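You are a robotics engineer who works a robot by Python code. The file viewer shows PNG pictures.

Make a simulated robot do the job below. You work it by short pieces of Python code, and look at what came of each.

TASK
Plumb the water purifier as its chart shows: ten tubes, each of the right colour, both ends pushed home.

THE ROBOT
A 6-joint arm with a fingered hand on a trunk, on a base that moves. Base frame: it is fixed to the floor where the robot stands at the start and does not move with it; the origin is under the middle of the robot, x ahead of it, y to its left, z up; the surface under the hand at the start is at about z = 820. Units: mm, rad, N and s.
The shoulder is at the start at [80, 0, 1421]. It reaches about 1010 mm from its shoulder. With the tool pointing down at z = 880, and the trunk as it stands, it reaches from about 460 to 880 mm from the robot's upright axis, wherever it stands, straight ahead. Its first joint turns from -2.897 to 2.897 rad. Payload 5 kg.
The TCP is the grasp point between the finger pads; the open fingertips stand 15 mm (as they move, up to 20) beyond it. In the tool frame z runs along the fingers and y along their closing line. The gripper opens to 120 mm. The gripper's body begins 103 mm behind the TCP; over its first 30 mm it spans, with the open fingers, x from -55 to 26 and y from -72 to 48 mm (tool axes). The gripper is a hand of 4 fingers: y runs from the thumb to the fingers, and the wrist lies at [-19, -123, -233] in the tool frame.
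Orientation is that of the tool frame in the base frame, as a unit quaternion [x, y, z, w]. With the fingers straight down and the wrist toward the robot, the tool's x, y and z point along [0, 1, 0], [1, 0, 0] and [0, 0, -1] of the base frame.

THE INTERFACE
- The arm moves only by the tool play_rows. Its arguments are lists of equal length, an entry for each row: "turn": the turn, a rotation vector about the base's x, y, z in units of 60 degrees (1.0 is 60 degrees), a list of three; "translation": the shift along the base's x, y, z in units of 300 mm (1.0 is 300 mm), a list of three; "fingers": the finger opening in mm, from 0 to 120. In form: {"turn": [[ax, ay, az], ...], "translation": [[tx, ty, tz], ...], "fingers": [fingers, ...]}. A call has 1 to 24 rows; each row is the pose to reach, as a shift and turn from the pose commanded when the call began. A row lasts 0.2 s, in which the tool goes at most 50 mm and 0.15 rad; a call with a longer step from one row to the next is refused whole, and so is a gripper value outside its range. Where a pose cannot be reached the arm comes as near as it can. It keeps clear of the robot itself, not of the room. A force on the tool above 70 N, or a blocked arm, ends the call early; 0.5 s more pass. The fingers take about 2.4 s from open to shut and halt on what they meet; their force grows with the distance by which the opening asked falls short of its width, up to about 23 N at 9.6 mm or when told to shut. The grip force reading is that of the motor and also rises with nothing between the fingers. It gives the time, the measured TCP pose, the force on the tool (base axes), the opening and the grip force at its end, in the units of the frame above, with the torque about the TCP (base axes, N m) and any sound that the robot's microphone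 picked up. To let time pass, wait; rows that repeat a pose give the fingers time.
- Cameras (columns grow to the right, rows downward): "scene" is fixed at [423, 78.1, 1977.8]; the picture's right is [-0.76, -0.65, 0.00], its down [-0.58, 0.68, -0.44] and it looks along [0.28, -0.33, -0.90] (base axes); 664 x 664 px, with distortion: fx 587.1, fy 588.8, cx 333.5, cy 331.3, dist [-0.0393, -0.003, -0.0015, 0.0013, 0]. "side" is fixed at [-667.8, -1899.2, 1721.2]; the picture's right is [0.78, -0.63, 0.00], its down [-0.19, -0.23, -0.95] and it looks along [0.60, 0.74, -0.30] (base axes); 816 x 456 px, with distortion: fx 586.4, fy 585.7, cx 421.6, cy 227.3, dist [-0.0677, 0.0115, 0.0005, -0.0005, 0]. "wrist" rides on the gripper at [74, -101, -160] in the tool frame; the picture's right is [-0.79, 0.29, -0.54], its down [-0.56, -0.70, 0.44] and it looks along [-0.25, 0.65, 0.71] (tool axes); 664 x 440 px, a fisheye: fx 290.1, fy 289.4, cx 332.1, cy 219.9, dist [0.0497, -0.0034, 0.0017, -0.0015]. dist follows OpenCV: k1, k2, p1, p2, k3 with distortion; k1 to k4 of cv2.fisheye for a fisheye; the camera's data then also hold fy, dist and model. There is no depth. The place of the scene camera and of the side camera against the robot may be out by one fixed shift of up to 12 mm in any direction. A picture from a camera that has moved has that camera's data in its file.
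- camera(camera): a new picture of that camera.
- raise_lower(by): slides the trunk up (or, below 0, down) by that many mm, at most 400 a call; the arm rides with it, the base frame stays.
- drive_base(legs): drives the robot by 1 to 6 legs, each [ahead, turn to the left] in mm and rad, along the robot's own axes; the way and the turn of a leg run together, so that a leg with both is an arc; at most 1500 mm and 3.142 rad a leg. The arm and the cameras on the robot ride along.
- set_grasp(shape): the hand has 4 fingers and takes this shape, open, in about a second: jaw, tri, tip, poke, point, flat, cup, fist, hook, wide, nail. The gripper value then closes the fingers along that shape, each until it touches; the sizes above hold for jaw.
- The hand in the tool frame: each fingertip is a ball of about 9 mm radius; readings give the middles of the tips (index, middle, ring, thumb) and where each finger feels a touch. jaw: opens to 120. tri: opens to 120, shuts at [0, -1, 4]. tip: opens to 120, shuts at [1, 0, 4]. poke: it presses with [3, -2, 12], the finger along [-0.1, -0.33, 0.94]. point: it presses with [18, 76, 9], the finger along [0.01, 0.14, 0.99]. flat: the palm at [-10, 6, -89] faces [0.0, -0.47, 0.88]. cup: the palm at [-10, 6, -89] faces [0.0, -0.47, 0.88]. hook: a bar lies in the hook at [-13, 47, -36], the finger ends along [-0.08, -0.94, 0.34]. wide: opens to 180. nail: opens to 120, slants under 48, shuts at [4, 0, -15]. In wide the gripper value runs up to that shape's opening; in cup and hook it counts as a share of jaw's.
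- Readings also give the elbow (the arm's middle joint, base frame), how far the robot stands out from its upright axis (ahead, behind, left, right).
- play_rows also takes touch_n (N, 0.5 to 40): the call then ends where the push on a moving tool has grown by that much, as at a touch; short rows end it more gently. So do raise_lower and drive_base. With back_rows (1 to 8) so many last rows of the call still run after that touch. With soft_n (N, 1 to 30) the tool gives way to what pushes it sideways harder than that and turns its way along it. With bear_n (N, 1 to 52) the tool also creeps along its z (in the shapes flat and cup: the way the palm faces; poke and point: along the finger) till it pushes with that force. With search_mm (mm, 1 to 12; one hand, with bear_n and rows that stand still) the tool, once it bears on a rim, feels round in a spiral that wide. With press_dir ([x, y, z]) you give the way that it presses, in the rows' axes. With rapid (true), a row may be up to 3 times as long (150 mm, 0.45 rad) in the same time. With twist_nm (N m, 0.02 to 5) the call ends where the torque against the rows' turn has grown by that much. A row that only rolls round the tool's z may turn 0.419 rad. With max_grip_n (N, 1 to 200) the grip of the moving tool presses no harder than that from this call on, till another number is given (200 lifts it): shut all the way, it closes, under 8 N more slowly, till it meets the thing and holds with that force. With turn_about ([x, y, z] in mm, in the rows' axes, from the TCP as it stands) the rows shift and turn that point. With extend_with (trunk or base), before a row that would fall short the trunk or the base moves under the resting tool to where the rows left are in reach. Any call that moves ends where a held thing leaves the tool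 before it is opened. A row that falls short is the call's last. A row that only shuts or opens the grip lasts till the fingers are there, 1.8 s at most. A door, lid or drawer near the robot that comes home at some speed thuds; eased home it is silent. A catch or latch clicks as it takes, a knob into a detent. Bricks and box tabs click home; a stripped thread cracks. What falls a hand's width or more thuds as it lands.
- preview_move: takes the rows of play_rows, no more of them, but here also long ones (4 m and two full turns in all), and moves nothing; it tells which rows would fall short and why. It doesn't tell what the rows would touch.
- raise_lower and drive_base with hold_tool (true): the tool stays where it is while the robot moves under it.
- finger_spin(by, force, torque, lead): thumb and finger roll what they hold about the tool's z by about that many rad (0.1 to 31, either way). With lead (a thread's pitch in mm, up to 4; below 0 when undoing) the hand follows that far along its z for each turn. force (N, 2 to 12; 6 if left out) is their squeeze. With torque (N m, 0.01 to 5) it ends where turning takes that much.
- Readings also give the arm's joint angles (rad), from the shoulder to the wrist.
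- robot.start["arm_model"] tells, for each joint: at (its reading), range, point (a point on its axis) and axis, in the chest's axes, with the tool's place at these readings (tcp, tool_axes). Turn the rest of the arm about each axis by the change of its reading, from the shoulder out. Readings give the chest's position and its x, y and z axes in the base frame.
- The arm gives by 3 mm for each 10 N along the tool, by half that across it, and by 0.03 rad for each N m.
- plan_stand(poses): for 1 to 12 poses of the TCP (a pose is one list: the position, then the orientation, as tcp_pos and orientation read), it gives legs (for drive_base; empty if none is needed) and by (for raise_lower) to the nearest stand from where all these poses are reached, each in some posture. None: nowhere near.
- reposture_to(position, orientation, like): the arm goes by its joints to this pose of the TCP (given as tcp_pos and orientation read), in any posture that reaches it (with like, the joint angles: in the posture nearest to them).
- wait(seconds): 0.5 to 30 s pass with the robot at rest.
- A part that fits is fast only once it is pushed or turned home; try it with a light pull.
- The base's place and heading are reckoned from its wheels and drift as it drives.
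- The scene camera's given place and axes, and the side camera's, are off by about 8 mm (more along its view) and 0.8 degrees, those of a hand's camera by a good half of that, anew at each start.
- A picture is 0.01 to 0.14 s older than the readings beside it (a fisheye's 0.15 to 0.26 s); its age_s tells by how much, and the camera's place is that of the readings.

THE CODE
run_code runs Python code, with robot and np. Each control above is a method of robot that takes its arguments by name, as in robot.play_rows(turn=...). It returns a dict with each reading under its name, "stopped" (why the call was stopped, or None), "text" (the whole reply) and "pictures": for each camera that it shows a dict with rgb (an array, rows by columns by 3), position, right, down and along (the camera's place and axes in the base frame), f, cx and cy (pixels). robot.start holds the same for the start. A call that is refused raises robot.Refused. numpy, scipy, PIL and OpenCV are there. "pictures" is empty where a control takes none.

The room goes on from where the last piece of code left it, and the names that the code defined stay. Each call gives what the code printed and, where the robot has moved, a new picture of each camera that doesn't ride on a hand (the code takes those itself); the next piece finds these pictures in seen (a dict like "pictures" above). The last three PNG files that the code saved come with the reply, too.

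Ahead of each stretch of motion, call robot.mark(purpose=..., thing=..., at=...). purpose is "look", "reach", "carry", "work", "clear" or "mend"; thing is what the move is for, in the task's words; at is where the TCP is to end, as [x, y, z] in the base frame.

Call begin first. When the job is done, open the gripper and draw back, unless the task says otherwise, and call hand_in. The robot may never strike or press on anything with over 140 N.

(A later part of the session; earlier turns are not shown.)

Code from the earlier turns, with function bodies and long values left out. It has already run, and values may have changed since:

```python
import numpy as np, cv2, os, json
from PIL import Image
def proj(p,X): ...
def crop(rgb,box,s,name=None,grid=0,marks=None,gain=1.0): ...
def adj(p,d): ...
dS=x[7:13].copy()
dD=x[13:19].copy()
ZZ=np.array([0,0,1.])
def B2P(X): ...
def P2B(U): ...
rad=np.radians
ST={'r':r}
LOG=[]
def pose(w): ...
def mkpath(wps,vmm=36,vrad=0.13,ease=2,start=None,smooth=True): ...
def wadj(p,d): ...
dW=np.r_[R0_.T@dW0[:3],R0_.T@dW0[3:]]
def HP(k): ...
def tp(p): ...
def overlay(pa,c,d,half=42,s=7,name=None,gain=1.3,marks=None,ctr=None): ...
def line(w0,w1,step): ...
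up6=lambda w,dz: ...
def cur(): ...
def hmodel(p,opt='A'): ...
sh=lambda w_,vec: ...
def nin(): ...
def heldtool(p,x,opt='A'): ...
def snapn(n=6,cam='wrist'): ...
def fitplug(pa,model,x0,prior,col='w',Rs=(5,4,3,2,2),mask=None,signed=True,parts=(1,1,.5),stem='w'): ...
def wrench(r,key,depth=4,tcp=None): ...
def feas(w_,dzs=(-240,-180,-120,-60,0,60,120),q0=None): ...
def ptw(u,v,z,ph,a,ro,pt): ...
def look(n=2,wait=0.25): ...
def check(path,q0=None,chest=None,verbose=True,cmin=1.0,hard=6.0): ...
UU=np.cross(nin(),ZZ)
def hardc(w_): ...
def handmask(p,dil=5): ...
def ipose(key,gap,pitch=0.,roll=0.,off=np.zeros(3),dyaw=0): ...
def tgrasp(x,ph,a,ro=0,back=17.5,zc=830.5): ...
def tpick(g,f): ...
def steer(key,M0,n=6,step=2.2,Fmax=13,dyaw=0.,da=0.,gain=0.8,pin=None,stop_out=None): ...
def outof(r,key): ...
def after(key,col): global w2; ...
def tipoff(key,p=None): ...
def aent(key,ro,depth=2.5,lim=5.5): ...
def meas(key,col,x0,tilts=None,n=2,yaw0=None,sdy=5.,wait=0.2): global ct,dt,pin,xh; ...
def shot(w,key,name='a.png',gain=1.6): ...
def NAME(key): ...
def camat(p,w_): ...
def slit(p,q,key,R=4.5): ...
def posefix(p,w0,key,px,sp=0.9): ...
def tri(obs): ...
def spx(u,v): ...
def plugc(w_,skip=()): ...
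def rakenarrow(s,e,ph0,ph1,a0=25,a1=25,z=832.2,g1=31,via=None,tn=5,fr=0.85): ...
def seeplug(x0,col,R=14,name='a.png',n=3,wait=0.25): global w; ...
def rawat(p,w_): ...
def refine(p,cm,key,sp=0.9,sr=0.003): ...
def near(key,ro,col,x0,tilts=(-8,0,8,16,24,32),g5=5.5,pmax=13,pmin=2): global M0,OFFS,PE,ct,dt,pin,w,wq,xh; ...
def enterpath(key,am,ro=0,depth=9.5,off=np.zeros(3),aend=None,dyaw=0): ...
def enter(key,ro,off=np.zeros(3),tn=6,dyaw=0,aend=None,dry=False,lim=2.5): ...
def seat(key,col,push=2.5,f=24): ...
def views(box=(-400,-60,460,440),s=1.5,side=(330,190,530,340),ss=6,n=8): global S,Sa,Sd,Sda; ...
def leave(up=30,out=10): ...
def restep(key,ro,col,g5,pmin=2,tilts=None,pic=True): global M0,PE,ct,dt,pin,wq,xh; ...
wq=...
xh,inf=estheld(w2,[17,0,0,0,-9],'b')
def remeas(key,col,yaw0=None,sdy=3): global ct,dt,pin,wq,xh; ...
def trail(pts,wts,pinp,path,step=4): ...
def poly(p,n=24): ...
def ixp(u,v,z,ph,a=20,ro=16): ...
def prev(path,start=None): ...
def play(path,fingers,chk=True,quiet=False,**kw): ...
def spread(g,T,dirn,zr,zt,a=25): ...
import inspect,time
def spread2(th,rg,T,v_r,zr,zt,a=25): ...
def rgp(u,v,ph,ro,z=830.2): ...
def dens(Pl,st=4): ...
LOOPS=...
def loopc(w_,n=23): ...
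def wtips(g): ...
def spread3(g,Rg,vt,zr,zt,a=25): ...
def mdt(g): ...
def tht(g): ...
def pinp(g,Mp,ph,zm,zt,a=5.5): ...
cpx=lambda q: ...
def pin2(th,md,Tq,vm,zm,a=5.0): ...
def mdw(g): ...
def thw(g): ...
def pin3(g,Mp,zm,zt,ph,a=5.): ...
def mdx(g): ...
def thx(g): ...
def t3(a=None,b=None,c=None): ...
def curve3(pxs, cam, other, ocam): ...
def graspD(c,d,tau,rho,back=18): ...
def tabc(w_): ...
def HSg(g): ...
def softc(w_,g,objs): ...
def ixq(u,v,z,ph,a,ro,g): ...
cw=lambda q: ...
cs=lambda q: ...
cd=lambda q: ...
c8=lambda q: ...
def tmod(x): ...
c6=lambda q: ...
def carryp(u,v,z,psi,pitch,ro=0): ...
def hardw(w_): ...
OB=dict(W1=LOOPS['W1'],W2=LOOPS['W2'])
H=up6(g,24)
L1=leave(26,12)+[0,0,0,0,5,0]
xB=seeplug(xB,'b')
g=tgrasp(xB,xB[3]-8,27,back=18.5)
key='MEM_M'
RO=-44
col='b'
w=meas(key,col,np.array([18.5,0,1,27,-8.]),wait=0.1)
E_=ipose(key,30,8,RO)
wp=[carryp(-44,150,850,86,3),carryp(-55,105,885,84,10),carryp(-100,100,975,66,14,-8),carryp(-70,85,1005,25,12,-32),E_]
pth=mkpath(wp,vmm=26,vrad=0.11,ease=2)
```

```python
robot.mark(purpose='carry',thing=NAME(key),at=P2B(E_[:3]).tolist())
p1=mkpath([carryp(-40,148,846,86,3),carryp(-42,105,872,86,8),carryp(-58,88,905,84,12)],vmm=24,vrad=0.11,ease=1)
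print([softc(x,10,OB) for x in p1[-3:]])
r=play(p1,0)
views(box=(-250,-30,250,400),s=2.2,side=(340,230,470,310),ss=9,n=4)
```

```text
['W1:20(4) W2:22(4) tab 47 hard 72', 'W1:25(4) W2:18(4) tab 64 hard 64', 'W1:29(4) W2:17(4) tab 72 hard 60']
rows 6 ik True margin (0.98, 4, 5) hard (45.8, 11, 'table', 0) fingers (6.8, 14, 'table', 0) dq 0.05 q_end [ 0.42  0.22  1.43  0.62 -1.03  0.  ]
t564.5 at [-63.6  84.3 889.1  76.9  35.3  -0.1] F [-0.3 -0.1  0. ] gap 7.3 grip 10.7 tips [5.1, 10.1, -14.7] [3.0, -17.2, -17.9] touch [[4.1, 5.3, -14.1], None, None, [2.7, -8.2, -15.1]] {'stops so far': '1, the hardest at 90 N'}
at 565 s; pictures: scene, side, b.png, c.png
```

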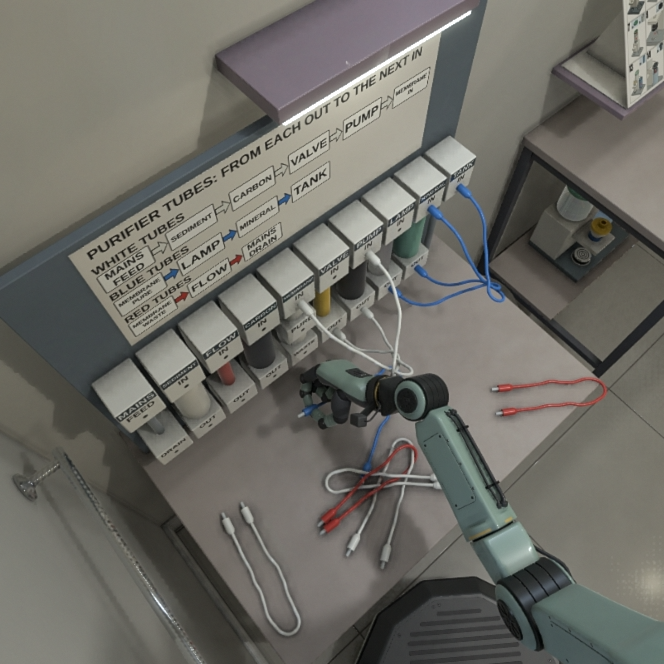

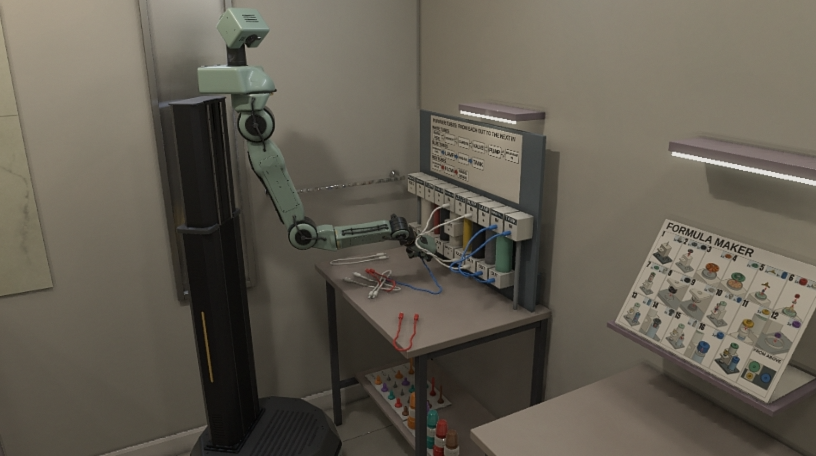

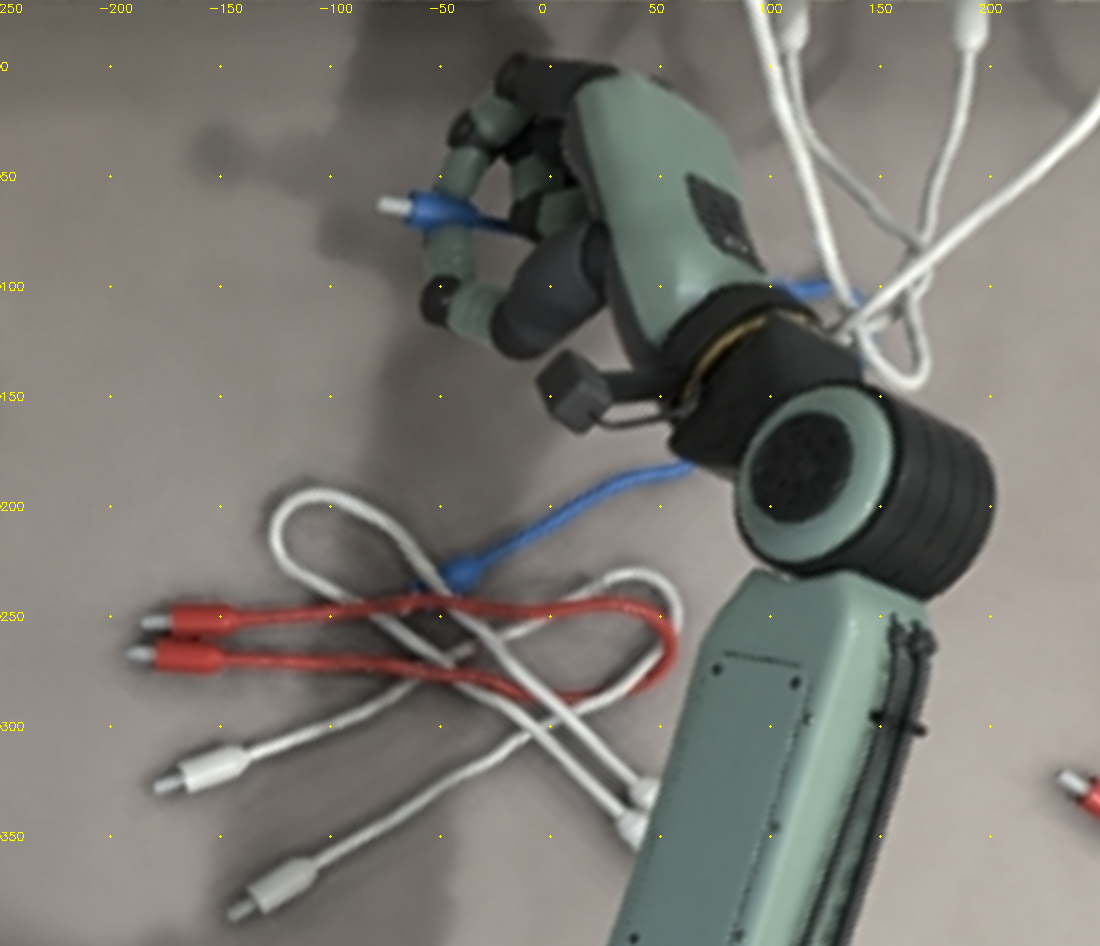

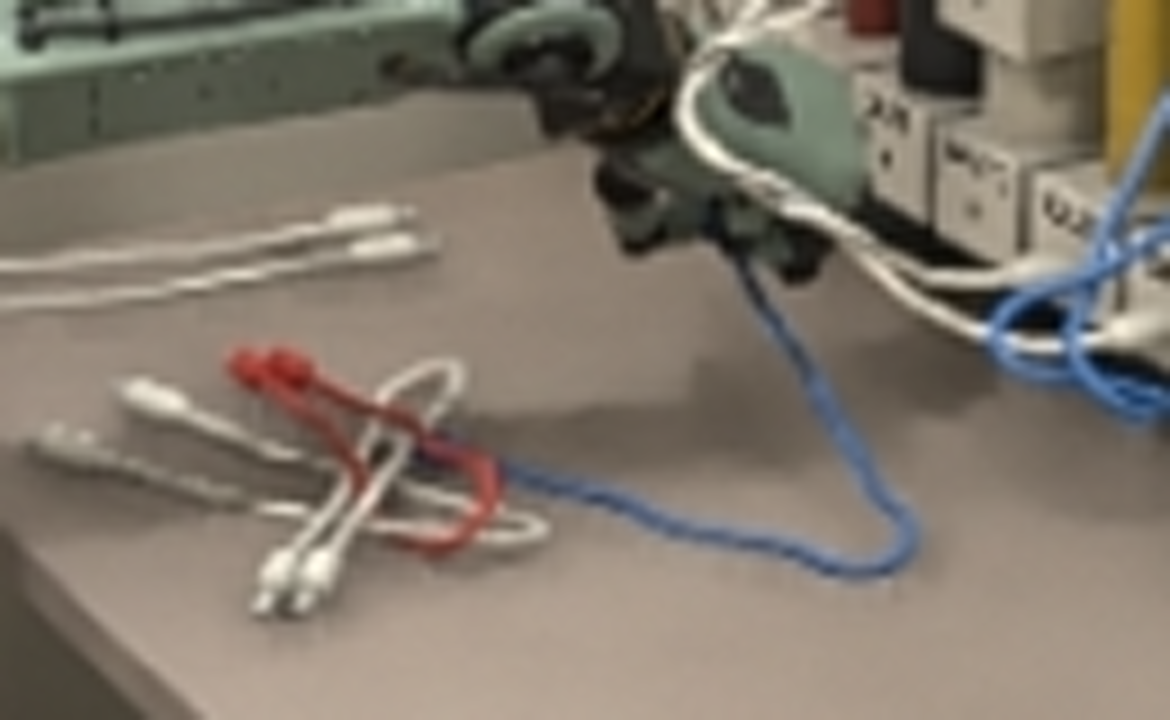

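```python
wp=[carryp(-92,92,970,68,14,-8),carryp(-68,82,1005,25,12,-32),E_]
pth=mkpath(wp,vmm=26,vrad=0.12,ease=1)
r=play(pth,0)
w=meas(key,col,xh.copy(),tilts=(0,8,16,24,32),sdy=8); print(list(w['holes']),tipoff(key,w['true'])); shot(w,key)
views(box=(-250,-30,250,400),s=2.0,side=(340,200,480,310),ss=8,n=3)
```

```text
rows 16 ik True margin (0.41, 4, 15) hard (44.9, 0, 'front', 15) fingers (31.1, 15, 'front', 0) dq 0.27 q_end [-0.13  0.51  0.89 -1.52 -1.6   2.27]
t568.2 at [ 18.   48.7 994.9 -19.5  42.4 -41.2] F [-0.7 -0.4  0.1] gap 5.9 grip 11.0 tips [5.4, 10.0, -14.1] [4.3, -16.2, -17.7] touch [[3.6, 4.4, -11.5], None, None, [3.8, -9.2, -12.1]] {'stops so far': '1, the hardest at 90 N'}
true [ 16.1  50.3 994.5 -19.2  42.5 -41.2] cmd [ 17.   51.  996.  -18.8  42.  -41.3] holes 3
held [ 26.3   0.8   1.4   8.2 -12.6] yaws [np.float64(-12.6), np.float64(-12.6), np.float64(-12.6)] 0.66 44.0 tl 2.4 gap 5.9 grip 11.0
['VALVE_T', 'MEM_B', 'MEM_M'] (array([-8.9, 22.7,  4.5]), np.float64(-13.4), np.float64(15.4))
at 569 s; pictures: scene, side, a.png, b.png, c.png
```

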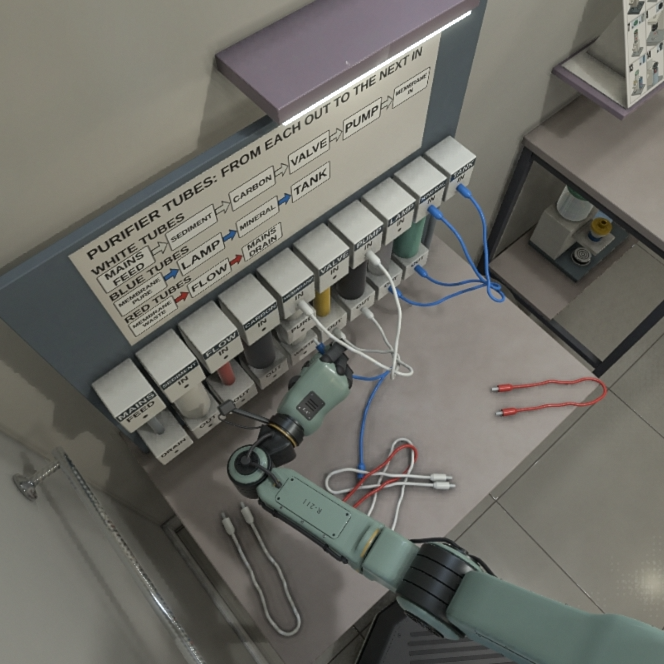

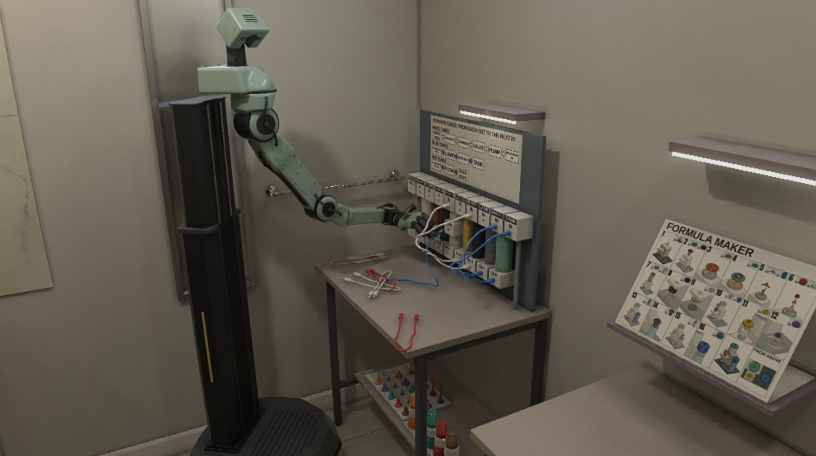

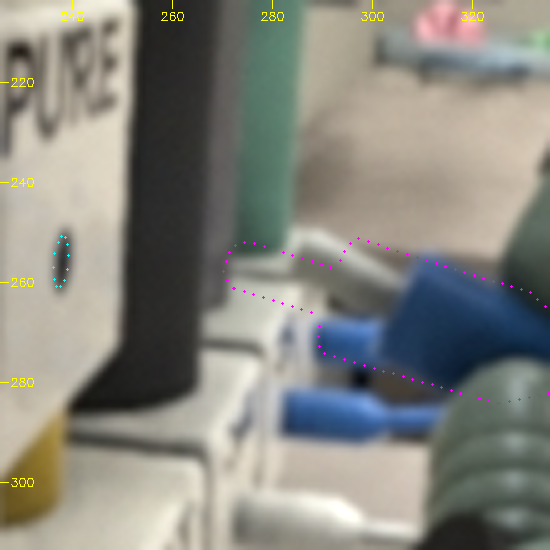

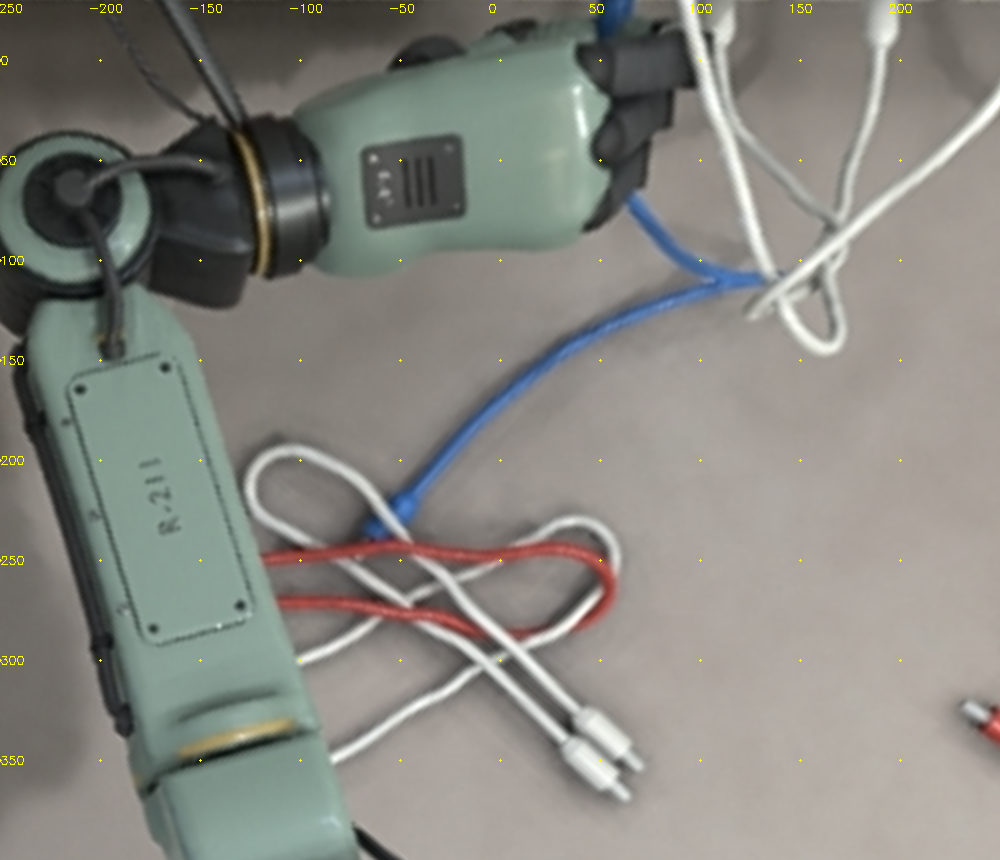

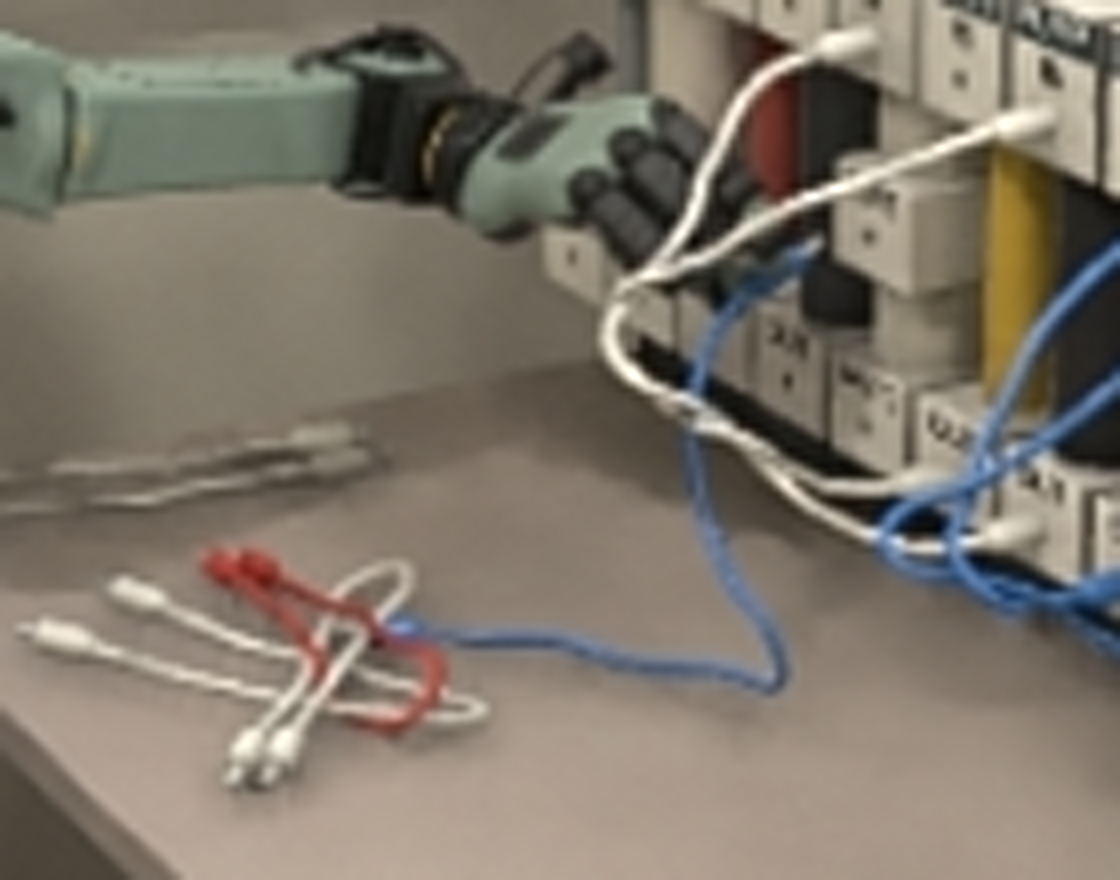

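```python
w=look(3,0.0); pa=wadj(w,dW); m=handmask(w,3); f=hmodel(w); out=[]
for tl in (-20,-8,5,18):
  for yw in (-8,4,16):
    x0=np.array([18,0,2.4,tl,yw]); x,inf=fitplug(pa,f,x0,lambda x:1.5*(x-[18,0.3,2.4,0,-3])/np.array([4,0.6,1.6,40,20]),col='b',stem='g',mask=m,Rs=(6,4,3,2,2),parts=(.7,1,0)); out.append((inf['W'],inf['rms'],x))
out.sort(key=lambda a:-a[0]*(1-a[1]**2/1.5))
for o in out[:6]: print(o[0],o[1],o[2].round(1))
xh=out[0][2]; overlay(pa,*f(xh),name='a.png',half=55,s=8,gain=1.8); print(w['r']['fingertips'],w['r'].get('touch'),w['r']['grasp_force'],w['r']['finger_gap'])
Sd=snapn(10,'side'); Sda=adj(Sd,dD); im=crop(Sd['rgb'],(415,215,460,255),22,gain=1.6).copy(); c,d=f(xh)
for q in [c+13.8*d,c,c-29*d]:
    p_=((proj(Sda,q)[0]-[415,215]+.5)*22).round(0).astype(int); cv2.circle(im,tuple(p_.tolist()),4,(255,0,255),-1)
Image.fromarray(im).save('c.png')
```

```text
true [ 17.4  49.6 993.8 -18.9  42.  -41. ] cmd [ 17.   51.  996.  -18.8  42.  -41.3] holes 2
56.0 0.49 [19.5  0.   3.9  7.9 -0.1]
54.0 0.5 [19.2 -0.   4.1 13.7  4.1]
54.0 0.53 [17.  -0.   4.1 -3.8 -6.8]
52.0 0.49 [16.7 -0.   4.1 -6.4 -8.3]
52.0 0.5 [16.8 -0.   4.1 -6.3 -8.3]
52.0 0.5 [16.8 -0.   4.1 -6.3 -8.3]
[[5.4, 10.0, -14.1], [-11.2, -2.1, -69.6], [-33.2, -3.5, -79.1], [4.3, -16.2, -17.7]] [[3.6, 4.4, -11.5], None, None, [3.8, -9.2, -12.1]] 11.0 5.9
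at 569 s; pictures: a.png, c.png
```

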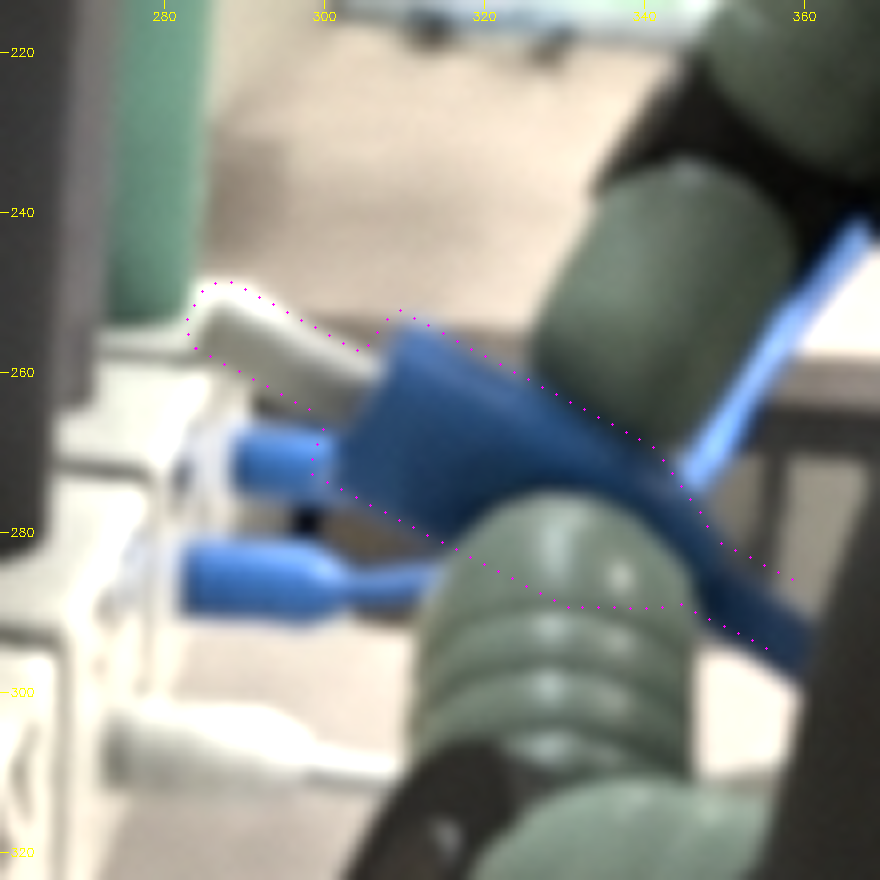

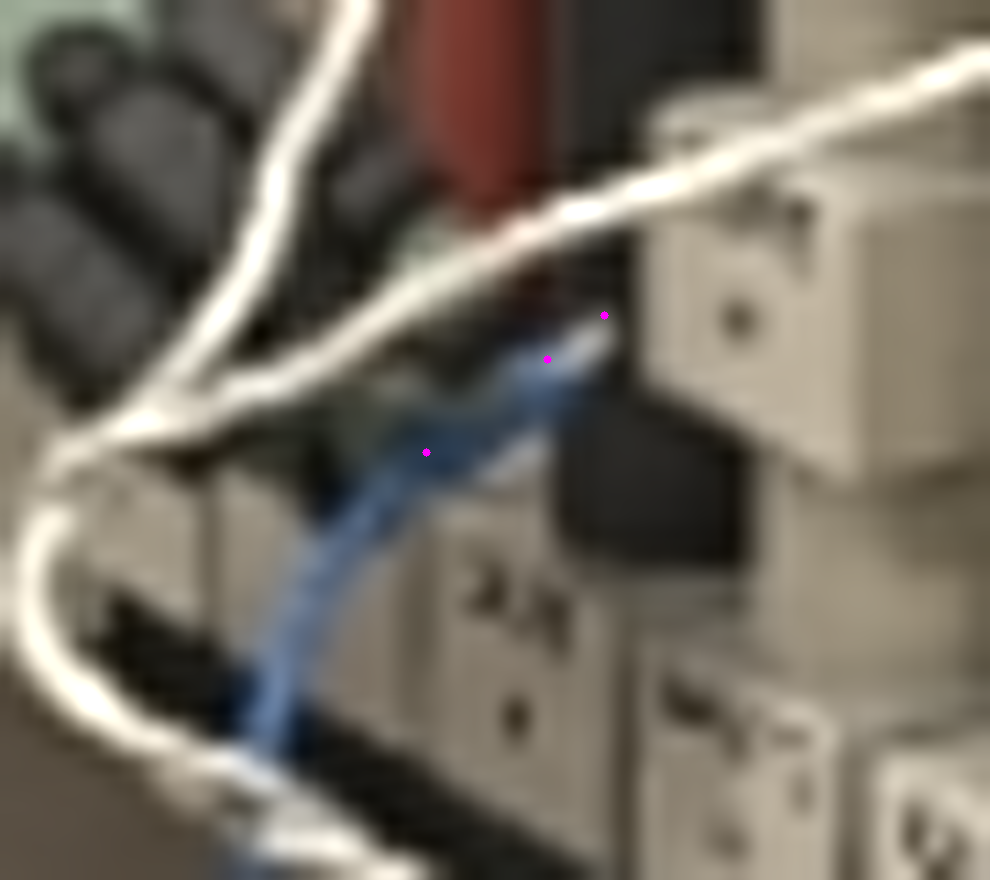

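```python
S=snapn(12,'scene'); Sa=adj(S,dS); Sd=snapn(16,'side'); Sda=adj(Sd,dD)
ims=[]
for pa_,hf,sc in ((Sa,22,20),(Sda,22,20)):
    ctr=np.round(proj(pa_,f(xh)[0])[0]).astype(int); im=crop(pa_['rgb'],(ctr[0]-hf,ctr[1]-hf//1,ctr[0]+hf,ctr[1]+hf),14,gain=1.6).copy()
    for x_,cl in ((out[0][2],(255,0,255)),(out[3][2],(0,255,0)),(out[1][2],(255,255,0))):
        c,d=f(x_)
        for q in [c+13.8*d,c,c-29*d]:
            p_=((proj(pa_,q)[0]-ctr+hf+.5)*14).round(0).astype(int); cv2.circle(im,tuple(p_.tolist()),3,cl,-1)
    ims.append(im)
Image.fromarray(np.hstack(ims)).save('a.png')
print([(l['time'],l['finger_gap'],l['grasp_force']) for l in LOG if l.get('touch') and l['touch'][0] and l['touch'][3] and 3<l['grasp_force']<19])
```

```text
[(27.7, 9.2, 5.9), (44.2, 10.0, 3.3), (45.1, 8.9, 5.4), (49.1, 6.8, 4.7), (53.2, 6.9, 4.9), (55.7, 6.5, 6.1), (57.1, 7.1, 8.7), (58.1, 7.2, 5.0), (59.2, 6.8, 11.3), (59.9, 6.7, 11.8), (60.8, 6.3, 11.4), (61.7, 6.2, 11.9), (62.6, 6.2, 11.3), (63.7, 6.2, 12.4), (64.6, 5.7, 11.6), (65.6, 5.7, 12.0), (66.5, 5.7, 12.0), (107.7, 9.7, 5.2), (113.9, 6.2, 15.0), (132.5, 10.5, 5.7), (166.8, 4.1, 10.0), (184.5, 8.3, 4.4), (186.8, 7.8, 8.0), (211.3, 9.9, 13.1), (213.6, 10.4, 12.8), (228.8, 10.6, 12.0), (232.0, 9.1, 5.6), (254.3, 5.4, 10.2), (255.7, 5.3, 10.2), (258.2, 5.3, 11.3), (260.1, 5.1, 9.9), (263.3, 4.7, 10.4), (339.6, 8.0, 17.7), (348.9, 5.5, 9.4), (349.9, 6.7, 11.6), (383.4, 7.0, 10.0), (385.3, 6.9, 9.9), (388.5, 6.7, 10.2), (564.5, 7.3, 10.7), (568.2, 5.9, 11.0)]
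at 569 s; pictures: a.png
```

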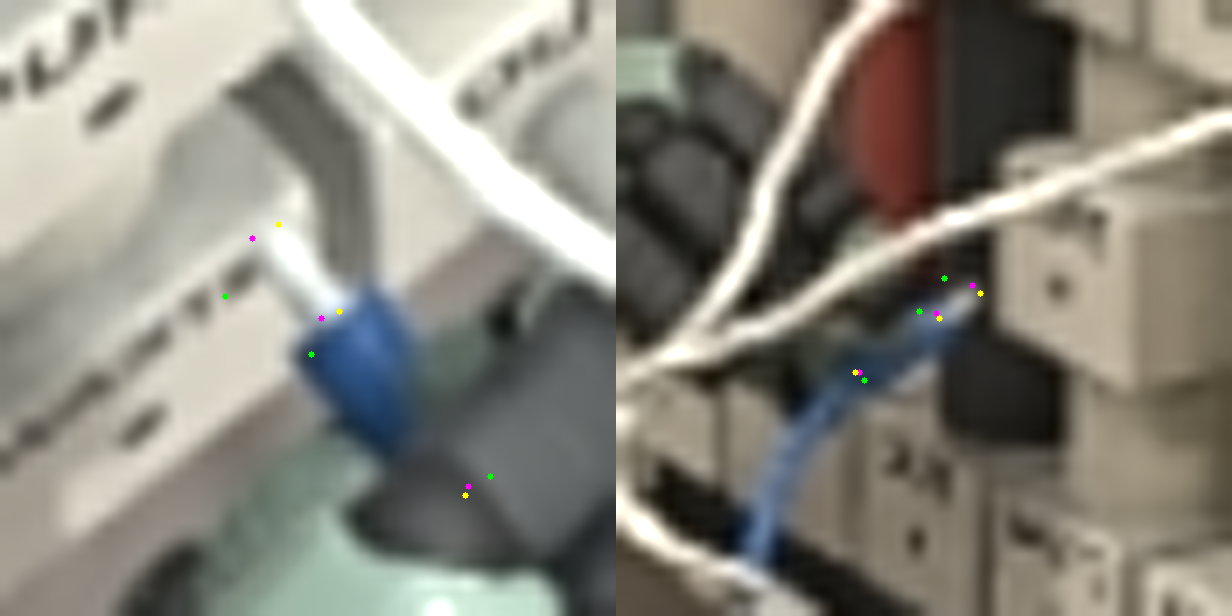

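```python
for l in LOG:
    if 252<l['time']<272 or 378<l['time']<400 or 336<l['time']<353: print(l['time'],l['finger_gap'],l['grasp_force'],np.round(B2P(l['tcp_pos'])),l['wrist_force'],l.get('heard',''),(l['stopped'] or '')[:60])
```

```text
254.3 5.4 10.2 [ 160.   59. 1095.] [0.3, -0.5, -0.5]  
255.7 5.3 10.2 [ 159.   33. 1097.] [-0.9, 0.5, -0.6]  
258.2 5.3 11.3 [ 159.   24. 1092.] [-1.6, 0.5, -0.8]  
260.1 5.1 9.9 [ 160.   42. 1094.] [0.6, 0.0, -0.1]  
263.3 4.7 10.4 [ 160.   29. 1095.] [0.5, -0.2, -0.9]  
265.9 4.1 22.9 [ 161.   18. 1098.] [-4.2, 2.8, -1.5]  
268.0 4.8 22.8 [ 158.   15. 1099.] [-4.4, 0.1, 0.1]  stopped in row 6: the force on the tool changed by as much a
268.5 4.5 22.9 [ 159.   14. 1098.] [-8.8, 3.2, -2.6]  
269.0 4.5 22.5 [ 159.   12. 1100.] [-8.4, 4.1, -2.5]  
269.2 4.5 22.6 [ 159.   12. 1100.] [-9.0, 4.3, -2.6]  
269.6 4.5 22.7 [ 159.   12. 1100.] [-9.7, 4.5, -2.0]  
270.2 4.5 23.0 [ 159.   10. 1101.] [-9.5, 5.2, -2.2]  
270.8 4.5 23.1 [ 160.    7. 1100.] [-9.7, 3.1, -1.4] snap 
271.1 4.6 22.7 [ 161.    8. 1101.] [-14.1, 5.8, -1.3]  
271.9 4.6 23.3 [ 159.    9. 1099.] [0.8, 0.4, -2.4]  
336.3 26.8 0.1 [139. 305. 814.] [1.3, -0.2, 2.0]  stopped in row 5: the force on the tool changed by as much a
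338.4 8.6 23.3 [140. 305. 813.] [-0.8, 2.3, 6.0]  
339.6 8.0 17.7 [114. 339. 813.] [1.2, -0.5, 0.7]  
340.8 15.8 0.0 [115. 338. 813.] [0.6, -0.7, 0.5]  
341.7 13.3 0.0 [113. 340. 816.] [1.0, -0.4, 0.6]  
343.0 12.3 0.0 [113. 340. 815.] [0.7, 0.5, 1.2]  stopped in row 2: the force on the tool changed by as much a
343.9 8.4 23.2 [113. 340. 815.] [1.4, 0.0, 3.2]  
348.9 5.5 9.4 [311.  44. 889.] [-0.5, 0.1, 0.4]  
349.9 6.7 11.6 [309.  30. 891.] [-0.6, 0.2, 0.1]  
379.6 8.1 23.3 [155. 142. 814.] [-0.7, 1.3, 3.2]  
383.4 7.0 10.0 [ 313.   50. 1086.] [-0.4, 0.5, 0.0]  
385.3 6.9 9.9 [ 314.   31. 1094.] [0.8, 0.2, -0.4]  
388.5 6.7 10.2 [ 314.   39. 1093.] [-1.0, 0.4, 0.3]  
392.8 5.7 23.1 [ 315.   17. 1096.] [-2.0, 1.0, -2.3]  stopped in row 17: the force on the tool changed by as much 
393.6 4.5 23.4 [ 315.   17. 1095.] [-4.8, 3.3, -3.3]  
394.1 4.4 23.0 [ 316.   16. 1095.] [-7.3, 3.2, -3.7]  
394.7 4.5 23.3 [ 316.   14. 1095.] [-10.5, 3.4, -1.9]  
395.3 4.3 22.7 [ 318.   13. 1096.] [-12.9, 3.7, -3.0]  
395.6 4.3 23.2 [ 317.   12. 1097.] [-14.4, 5.1, -2.7]  
396.3 4.7 22.7 [ 316.   10. 1097.] [-15.3, 4.0, -1.2]  
396.8 4.7 22.8 [ 316.   11. 1098.] [-13.5, 4.3, -1.6]  
397.9 4.7 23.1 [ 314.    6. 1098.] [-11.1, 3.3, -3.0]  
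398.5 4.7 23.4 [ 314.    5. 1099.] [-10.3, 4.5, -0.4] snap 
398.9 4.7 23.2 [ 314.    5. 1099.] [-13.7, 4.6, -1.6]  
399.5 4.7 22.6 [ 314.    6. 1099.] [1.7, -0.7, -1.7]
at 569 s; pictures: none, as the robot has not moved
```

```python
xh=np.array([19.3,0,4.0,11,2.2]); ct,dt=heldtool(w,xh); pin=ct-xh[0]*dt; print(tipoff(key,w['true']))
for ro in (-40,-44,-48):
    print(ro,[(p,hardw(ipose(key,-2.5,p,ro)),hardw(ipose(key,-13.8,p,ro))) for p in (0,4,8)],plugc(ipose(key,-13.8,0,ro)),feas(ipose(key,-13.8,0,ro),(47,)),ipose(key,-13.8,0,ro).round(0))
```

```text
(array([ 2.5, 28.5,  4.6]), np.float64(-1.0), np.float64(23.7))
-40 [(0, '5(0)', '4(1)'), (4, '5(0)', '5(0)'), (8, '5(0)', '5(0)')] (8.0, 'MEM_T', 9)  47:m0.41j4c4q7=1.8 [  14.   13. 1002.    3.    9.  -40.]
-44 [(0, '6(0)', '1(0)'), (4, '8(0)', '2(0)'), (8, '10(0)', '4(0)')] (13.0, 'MEM_T', 9)  47:m0.40j4c1q7=1.9 [  14.   13. 1003.    3.    9.  -44.]
-48 [(0, '4(0)', '-1(0)'), (4, '6(0)', '-0(0)'), (8, '7(0)', '1(0)')] (18.0, 'MEM_T', 15)  47:m0.39j4c-1q7=2.0 [  15.   13. 1004.    3.    9.  -48.]
at 569 s; pictures: none, as the robot has not moved
```

```python
def retilt(w_,da,pn=None):
    pn=pin if pn is None else pn; t_,R_=pose(w_); return ptw(*B2P(t_+R_@pn),w_[3],w_[4]+da,w_[5],pn)
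for ro in (-38,-41,-44,-47):
    for dep in (2.5,8,13.8):
        x=ipose(key,-dep,0,ro); print(ro,dep,[(da,hardw(retilt(x,da))) for da in (0,4,8,12,16)],plugc(retilt(x,12)),softc(retilt(x,12),10,OB)[:22])
```

```text
-38 2.5 [(0, '-2(0)'), (4, '-2(0)'), (8, '6(0)'), (12, '17(0)'), (16, '29(0)')] (19.0, 'MEM_T', 9) W1:97(20) W2:8(9) tab 
-38 8 [(0, '-2(0)'), (4, '-4(0)'), (8, '1(0)'), (12, '12(0)'), (16, '23(0)')] (15.0, 'MEM_T', 9) W1:100(20) W2:8(9) tab
-38 13.8 [(0, '-2(0)'), (4, '-4(0)'), (8, '-3(0)'), (12, '6(0)'), (16, '18(0)')] (12.0, 'MEM_T', 9) W1:102(20) W2:7(9) tab
-41 2.5 [(0, '8(0)'), (4, '7(0)'), (8, '12(0)'), (12, '21(0)'), (16, '32(0)')] (22.0, 'MEM_T', 9) W1:99(20) W2:12(9) tab
-41 8 [(0, '6(0)'), (4, '6(0)'), (8, '8(0)'), (12, '16(0)'), (16, '27(0)')] (18.0, 'MEM_T', 9) W1:101(20) W2:12(9) ta
-41 13.8 [(0, '4(0)'), (4, '6(0)'), (8, '6(0)'), (12, '12(0)'), (16, '21(0)')] (15.0, 'MEM_T', 9) W1:104(20) W2:11(10) t
-44 2.5 [(0, '6(0)'), (4, '13(0)'), (8, '20(0)'), (12, '27(0)'), (16, '36(0)')] (25.0, 'MEM_T', 9) W1:101(20) W2:16(9) ta
-44 8 [(0, '4(0)'), (4, '9(0)'), (8, '17(0)'), (12, '23(0)'), (16, '32(0)')] (21.0, 'MEM_T', 9) W1:103(20) W2:16(10) t
-44 13.8 [(0, '1(0)'), (4, '6(0)'), (8, '13(0)'), (12, '19(0)'), (16, '27(0)')] (18.0, 'MEM_T', 9) W1:106(20) W2:15(10) t
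-47 2.5 [(0, '5(0)'), (4, '11(0)'), (8, '20(0)'), (12, '30(0)'), (16, '41(0)')] (23.0, 'MEM_T', 15) W1:103(20) W2:20(9) ta
-47 8 [(0, '2(0)'), (4, '8(0)'), (8, '16(0)'), (12, '25(0)'), (16, '36(0)')] (21.0, 'MEM_T', 15) W1:105(20) W2:19(10) t
-47 13.8 [(0, '-1(0)'), (4, '4(0)'), (8, '11(0)'), (12, '21(0)'), (16, '31(0)')] (20.0, 'MEM_T', 15) W1:107(20) W2:18(10) t
at 569 s; pictures: none, as the robot has not moved
```

```python
def ipose2(key,gap,da,ro,off=np.zeros(3),lead=True):
    p=da*np.cos(rad(ro)); dy=-da*np.sin(rad(ro)); o=np.array(off,float)
    if lead: o=o-(gap+0.5)*np.tan(rad(p))*ZZ+(gap+0.5)*np.tan(rad(dy))*UU
    return ipose(key,gap,p,ro,off=o,dyaw=dy)
def multi(key,x_=None,wp_=None,name='b.png',hf=18):
    wp_=wp_ or wq; ims=[]; t_,R_=pose(cur()); c=t_+R_@ct; d=R_@dt
    for cam,dd in (('scene',dS),('side',dD)):
        pa_=adj(snapn(10,cam),dd); ctr=np.round(proj(pa_,c)[0]).astype(int); im=crop(pa_['rgb'],(ctr[0]-hf,ctr[1]-hf,ctr[0]+hf,ctr[1]+hf),16,gain=1.3).copy()
        for q,cl in [(c+13.8*d,(255,0,255)),(c,(255,0,255)),(c-29*d,(255,0,255)),(HP(key),(0,255,0))]:
            p_=((proj(pa_,q)[0]-ctr+hf+.5)*16).round(0).astype(int); cv2.circle(im,tuple(p_.tolist()),3,cl,-1)
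        ims.append(im)
    Image.fromarray(np.hstack(ims)).save(name)
def estb(p,x0,col,yaw0,sdy=3.):
    pa=wadj(p,dW); f=hmodel(p); m=handmask(p,3); out=[]
    for dtl in (-5,0,5):
        xi=np.array(x0,float); xi[3]+=dtl
        x,inf=fitplug(pa,f,xi,lambda x:1.5*(x-[x0[0],0.1,x0[2],x0[3],yaw0])/np.array([3,0.5,1.2,30,sdy]),col=col,stem='g',mask=m,Rs=(4,3,2,2),parts=(.7,1,0)); out.append((inf['W']*max(.05,1-inf['rms']**2/1.5),x,inf))
    o=max(out,key=lambda a:a[0]); print('held',o[1].round(1),o[2]['rms'],o[2]['W'],[x[1][3].round(0) for x in out],'gap',p['r']['finger_gap'],'grip',p['r']['grasp_force']); return o[1]
ST['cmd']=w['true'].copy()
a1=ipose2(key,9,5,RO); print(a1.round(1),hardw(a1))
r=play(mkpath([a1],vmm=14,vrad=0.1,ease=1),0,quiet=True)
M0=np.mean([wrench(l,key)[1] for l in LOG[-2:]],0)
time.sleep(0.2); wq=snapn(3); xh=estb(wq,xh,col,2.2); ct,dt=heldtool(wq,xh); pin=ct-xh[0]*dt
ST['cmd']=refine(wq,cur(),key); print('tip',tipoff(key)); shot(wq,key); multi(key)
```

```text
[  16.9   35.  1000.1    2.9   13.9  -44. ] 25(0)
t570.2 at [  17.    36.3 1000.6    2.9   13.8  -44.7] F [ 0.5 -0.4  0.3] gap 6.4 grip 10.1 tips [5.4, 10.0, -14.1] [4.3, -16.2, -17.7] touch [[4.0, 4.1, -12.6], None, None, [3.7, -10.1, -11.5]] {'stops so far': '1, the hardest at 90 N'}
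held [18.5 -0.1  4.8 11.7  3. ] 0.64 56.0 [np.float64(12.0), np.float64(12.0), np.float64(12.0)] gap 6.4 grip 10.1
refined [  16.5   36.1 1000.     2.9   13.9  -44.4] chain [  16.9   35.  1000.1    2.9   13.9  -44. ] holes []
tip (array([ 1.4, 10.8, -1.4]), np.float64(-2.4), np.float64(3.6))
at 570 s; pictures: scene, side, a.png, b.png
```

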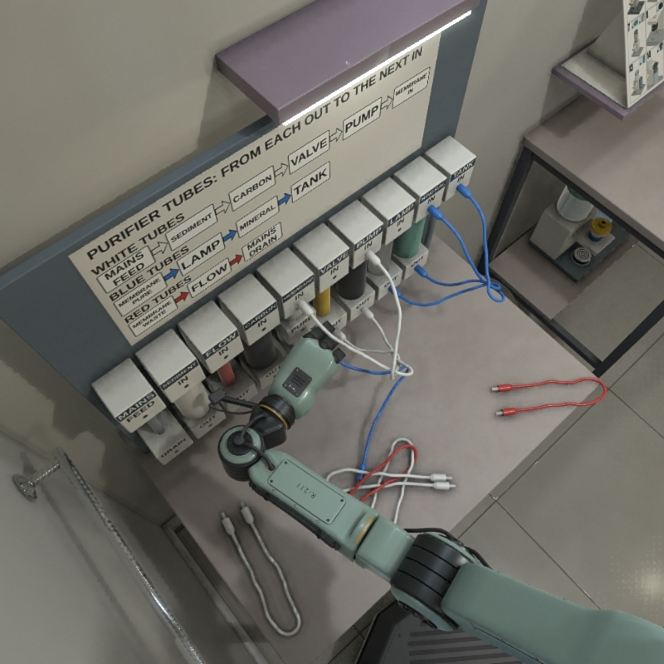

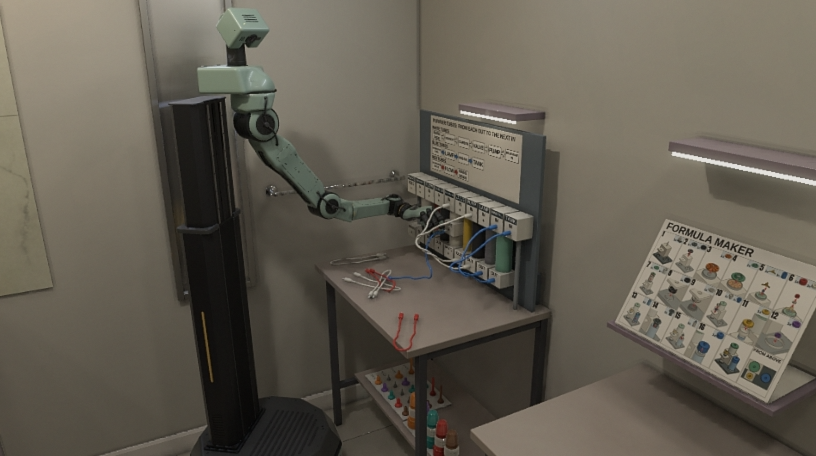

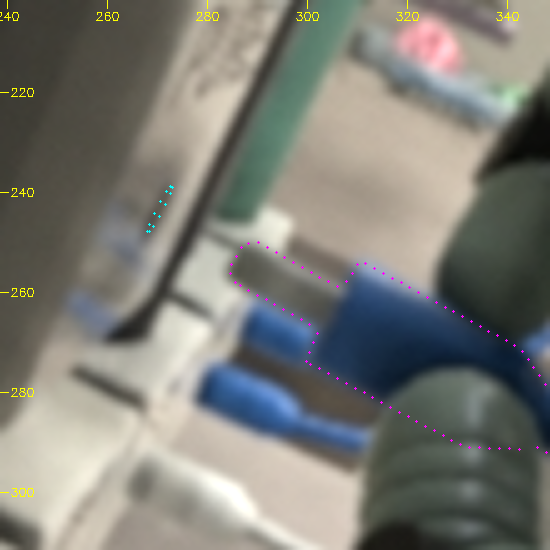

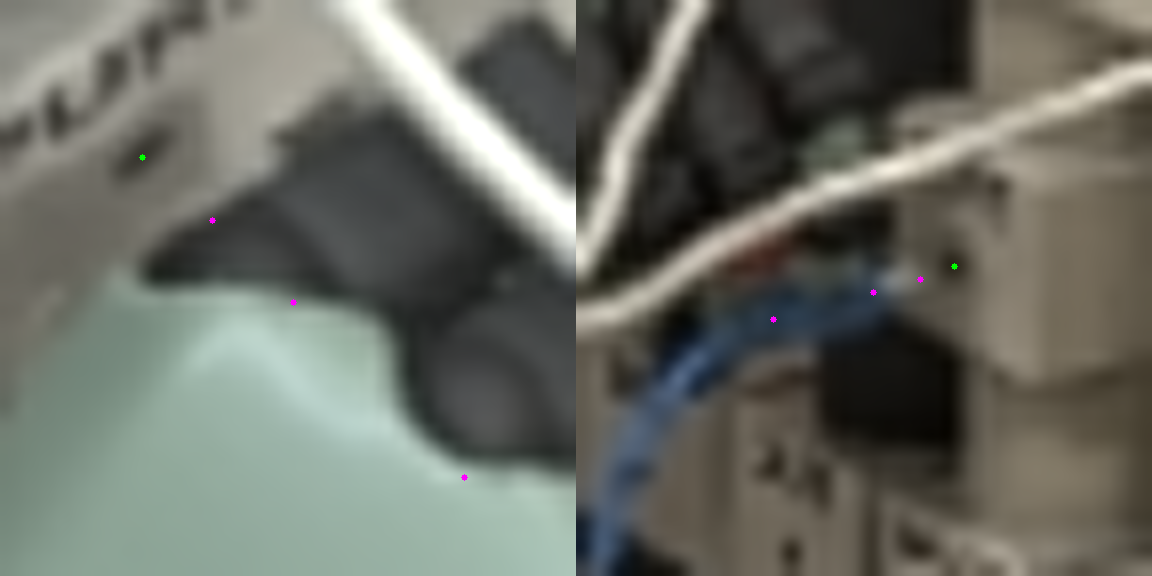

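```python
def enter2(key,ro,da0=4,da1=6,depth=9.5,off=np.zeros(3),tn=6,lim=2.5):
    a1=ipose2(key,2.5,da0,ro,off); a2=ipose2(key,-2.5,da0,ro,off); a3=retilt(ipose(key,-depth,0,ro,off=off),da1)
    mid=(a2+a3)/2; mid=ptw(*B2P((pose(a2)[0]+pose(a2)[1]@pin)*0.3+(pose(a3)[0]+pose(a3)[1]@pin)*0.7-0.2*(depth-2.5)*nin()),*(0.25*a2[3:]+0.75*a3[3:]),pin)
    pth=np.r_[line(cur(),a1,3),line(a1,a2,1.25),line(a2,mid,1.3),line(mid,a3,1.3)]
    hc=[round(float(hardc(x)),1) for x in pth]
    if min(hc)<lim: print(hc); raise RuntimeError('clearance')
    robot.mark(purpose='work',thing=NAME(key),at=P2B(pth[-1][:3]).tolist())
    r=play(pth,0,touch_n=tn,chk=False); F,M=wrench(r,key); o=outof(r,key); print('F',F,'M',M-M0,'out',o,'depth',round(xh[0]+13.8-o,1),'minclear',min(hc)); return xh[0]+13.8-o
dep=enter2(key,RO,tn=5); after(key,col)
```

```text
t573.7 at [  14.2   17.5 1003.7    4.    14.4  -43.8] F [ 2.4 -3.4 -0.8] gap 5.1 grip 23.1 tips [6.3, 11.1, -14.2] [3.5, -15.9, -16.6] touch [[6.7, 4.7, -8.3], None, None, [1.9, -9.4, -9.0]] STOP stopped in row 14: the force on the tool changed by as much as was asked; the commanded pose now lies on the r {'stops so far': '1, the hardest at 90 N'}
F [ 3.4 -2.4 -0.8] M [-27.  -37.   13.5] out 25.0 depth 7.3 minclear 13.5
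true [  15.9   18.6 1001.     3.9   14.5  -43.7] cmd [  14.2   17.5 1003.7    4.    14.4  -43.8] holes 0
pinch-hole (right,out,up) [-0.4 26.2  1.3] tipline 5.9
at 574 s; pictures: scene, side, b.png
```

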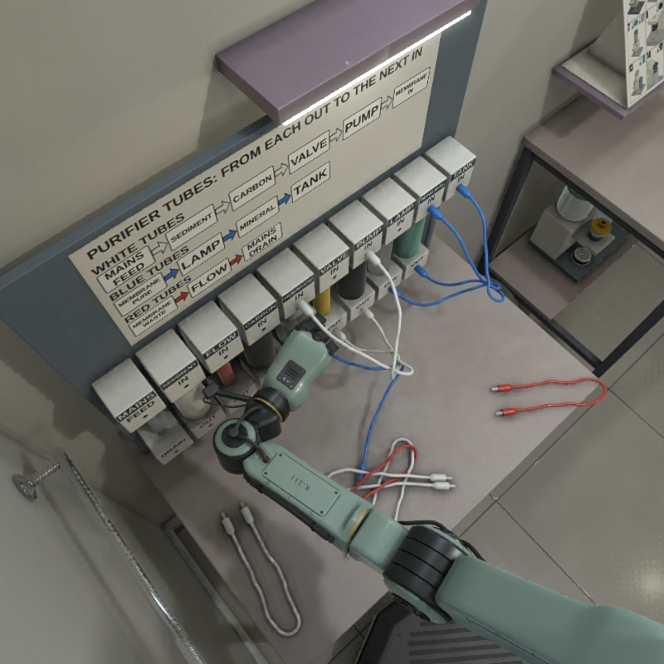

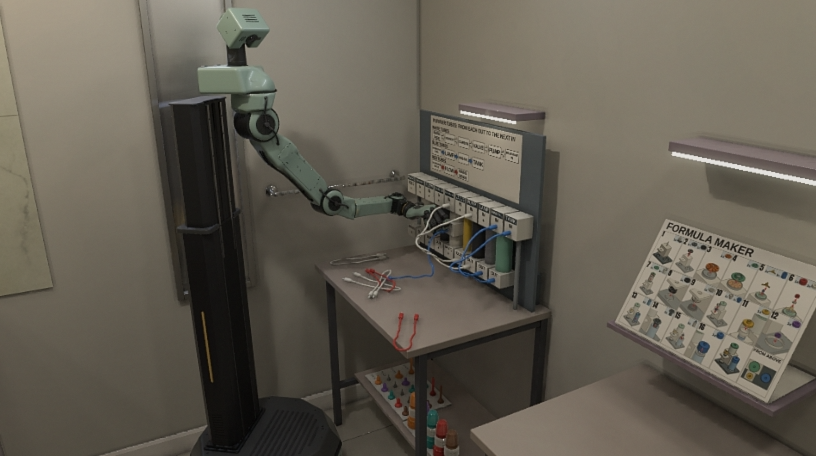

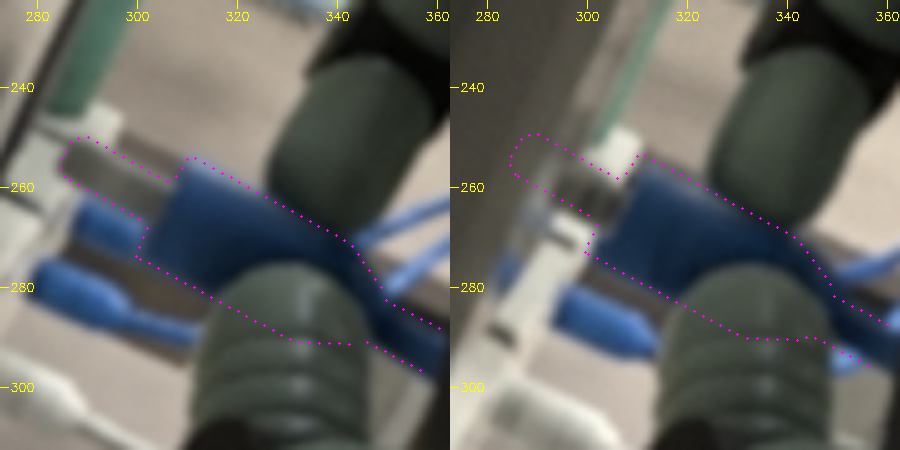

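```python
c0=cur(); r=play([sh(c0,1.4*UU-1.2*ZZ+1.5*nin())],0,chk=False); print(wrench(r,key)[0],wrench(r,key)[1]-M0)
r=steer(key,M0,n=8,step=2.3,Fmax=17,da=2,pin=pin,stop_out=xh[0]-2.5)
```

```text
t575.1 at [  14.8   18.3 1003.2    4.1   14.3  -43.8] F [-0.6  0.8 -0.9] gap 6.0 grip 10.5 tips [6.3, 11.1, -14.2] [3.2, -16.3, -17.3] touch [[3.8, 4.3, -9.5], None, None, [2.3, -9.3, -9.6]] {'stops so far': '1, the hardest at 90 N'}
[-0.8  0.6 -0.9] [  2.  -14.  -38.5]
t575.8 du -0.5 dz -0.2 s 2.3 -> F [-2.8  0.  -0.2] M [ 26.  -14.   55.5] out 24.3 gap 6.5 grip 20.8 tl 5 
t576.4 du 0.7 dz -0.2 s 2.3 -> F [-6.6  0.1 -1.2] M [  20.   -22.  -100.5] out 24.2 gap 6.2 grip 23.0 tl 4 
t576.8 du -1.2 dz -0.3 s 2.3 -> F [-9.3 -0.5 -0.6] M [-19.  -17.  -88.5] out 22.4 gap 6.2 grip 23.1 tl 5 
t577.2 du -1.1 dz -0.2 s 2.3 -> F [-13.1  -3.    0.7] M [ -38.   -37.  -101.5] out 23.4 gap 6.2 grip 22.8 tl 5 
t577.7 du -1.2 dz -0.5 s 2.0 -> F [-15.   -3.9   2.3] M [-60.  -19.  -46.5] out 20.2 gap 6.1 grip 22.9 tl 6 
t578.1 du -0.6 dz -0.3 s 1.0 -> F [-15.1  -2.4   2.2] M [  -7.    37.  -124.5] out 20.3 gap 6.1 grip 23.1 tl 6 
t578.6 du -1.2 dz 0.5 s 1.0 -> F [-14.1  -4.4   3. ] M [-28.   -6.  -79.5] out 19.7 gap 6.1 grip 23.0 tl 4 
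t579.3 du -1.0 dz -0.1 s 1.5 -> F [-8.8 -4.1  3.2] M [  0.  -14.  -52.5] out 15.1 gap 6.2 grip 23.0 tl 5 snap
at 579 s; pictures: scene, side
```

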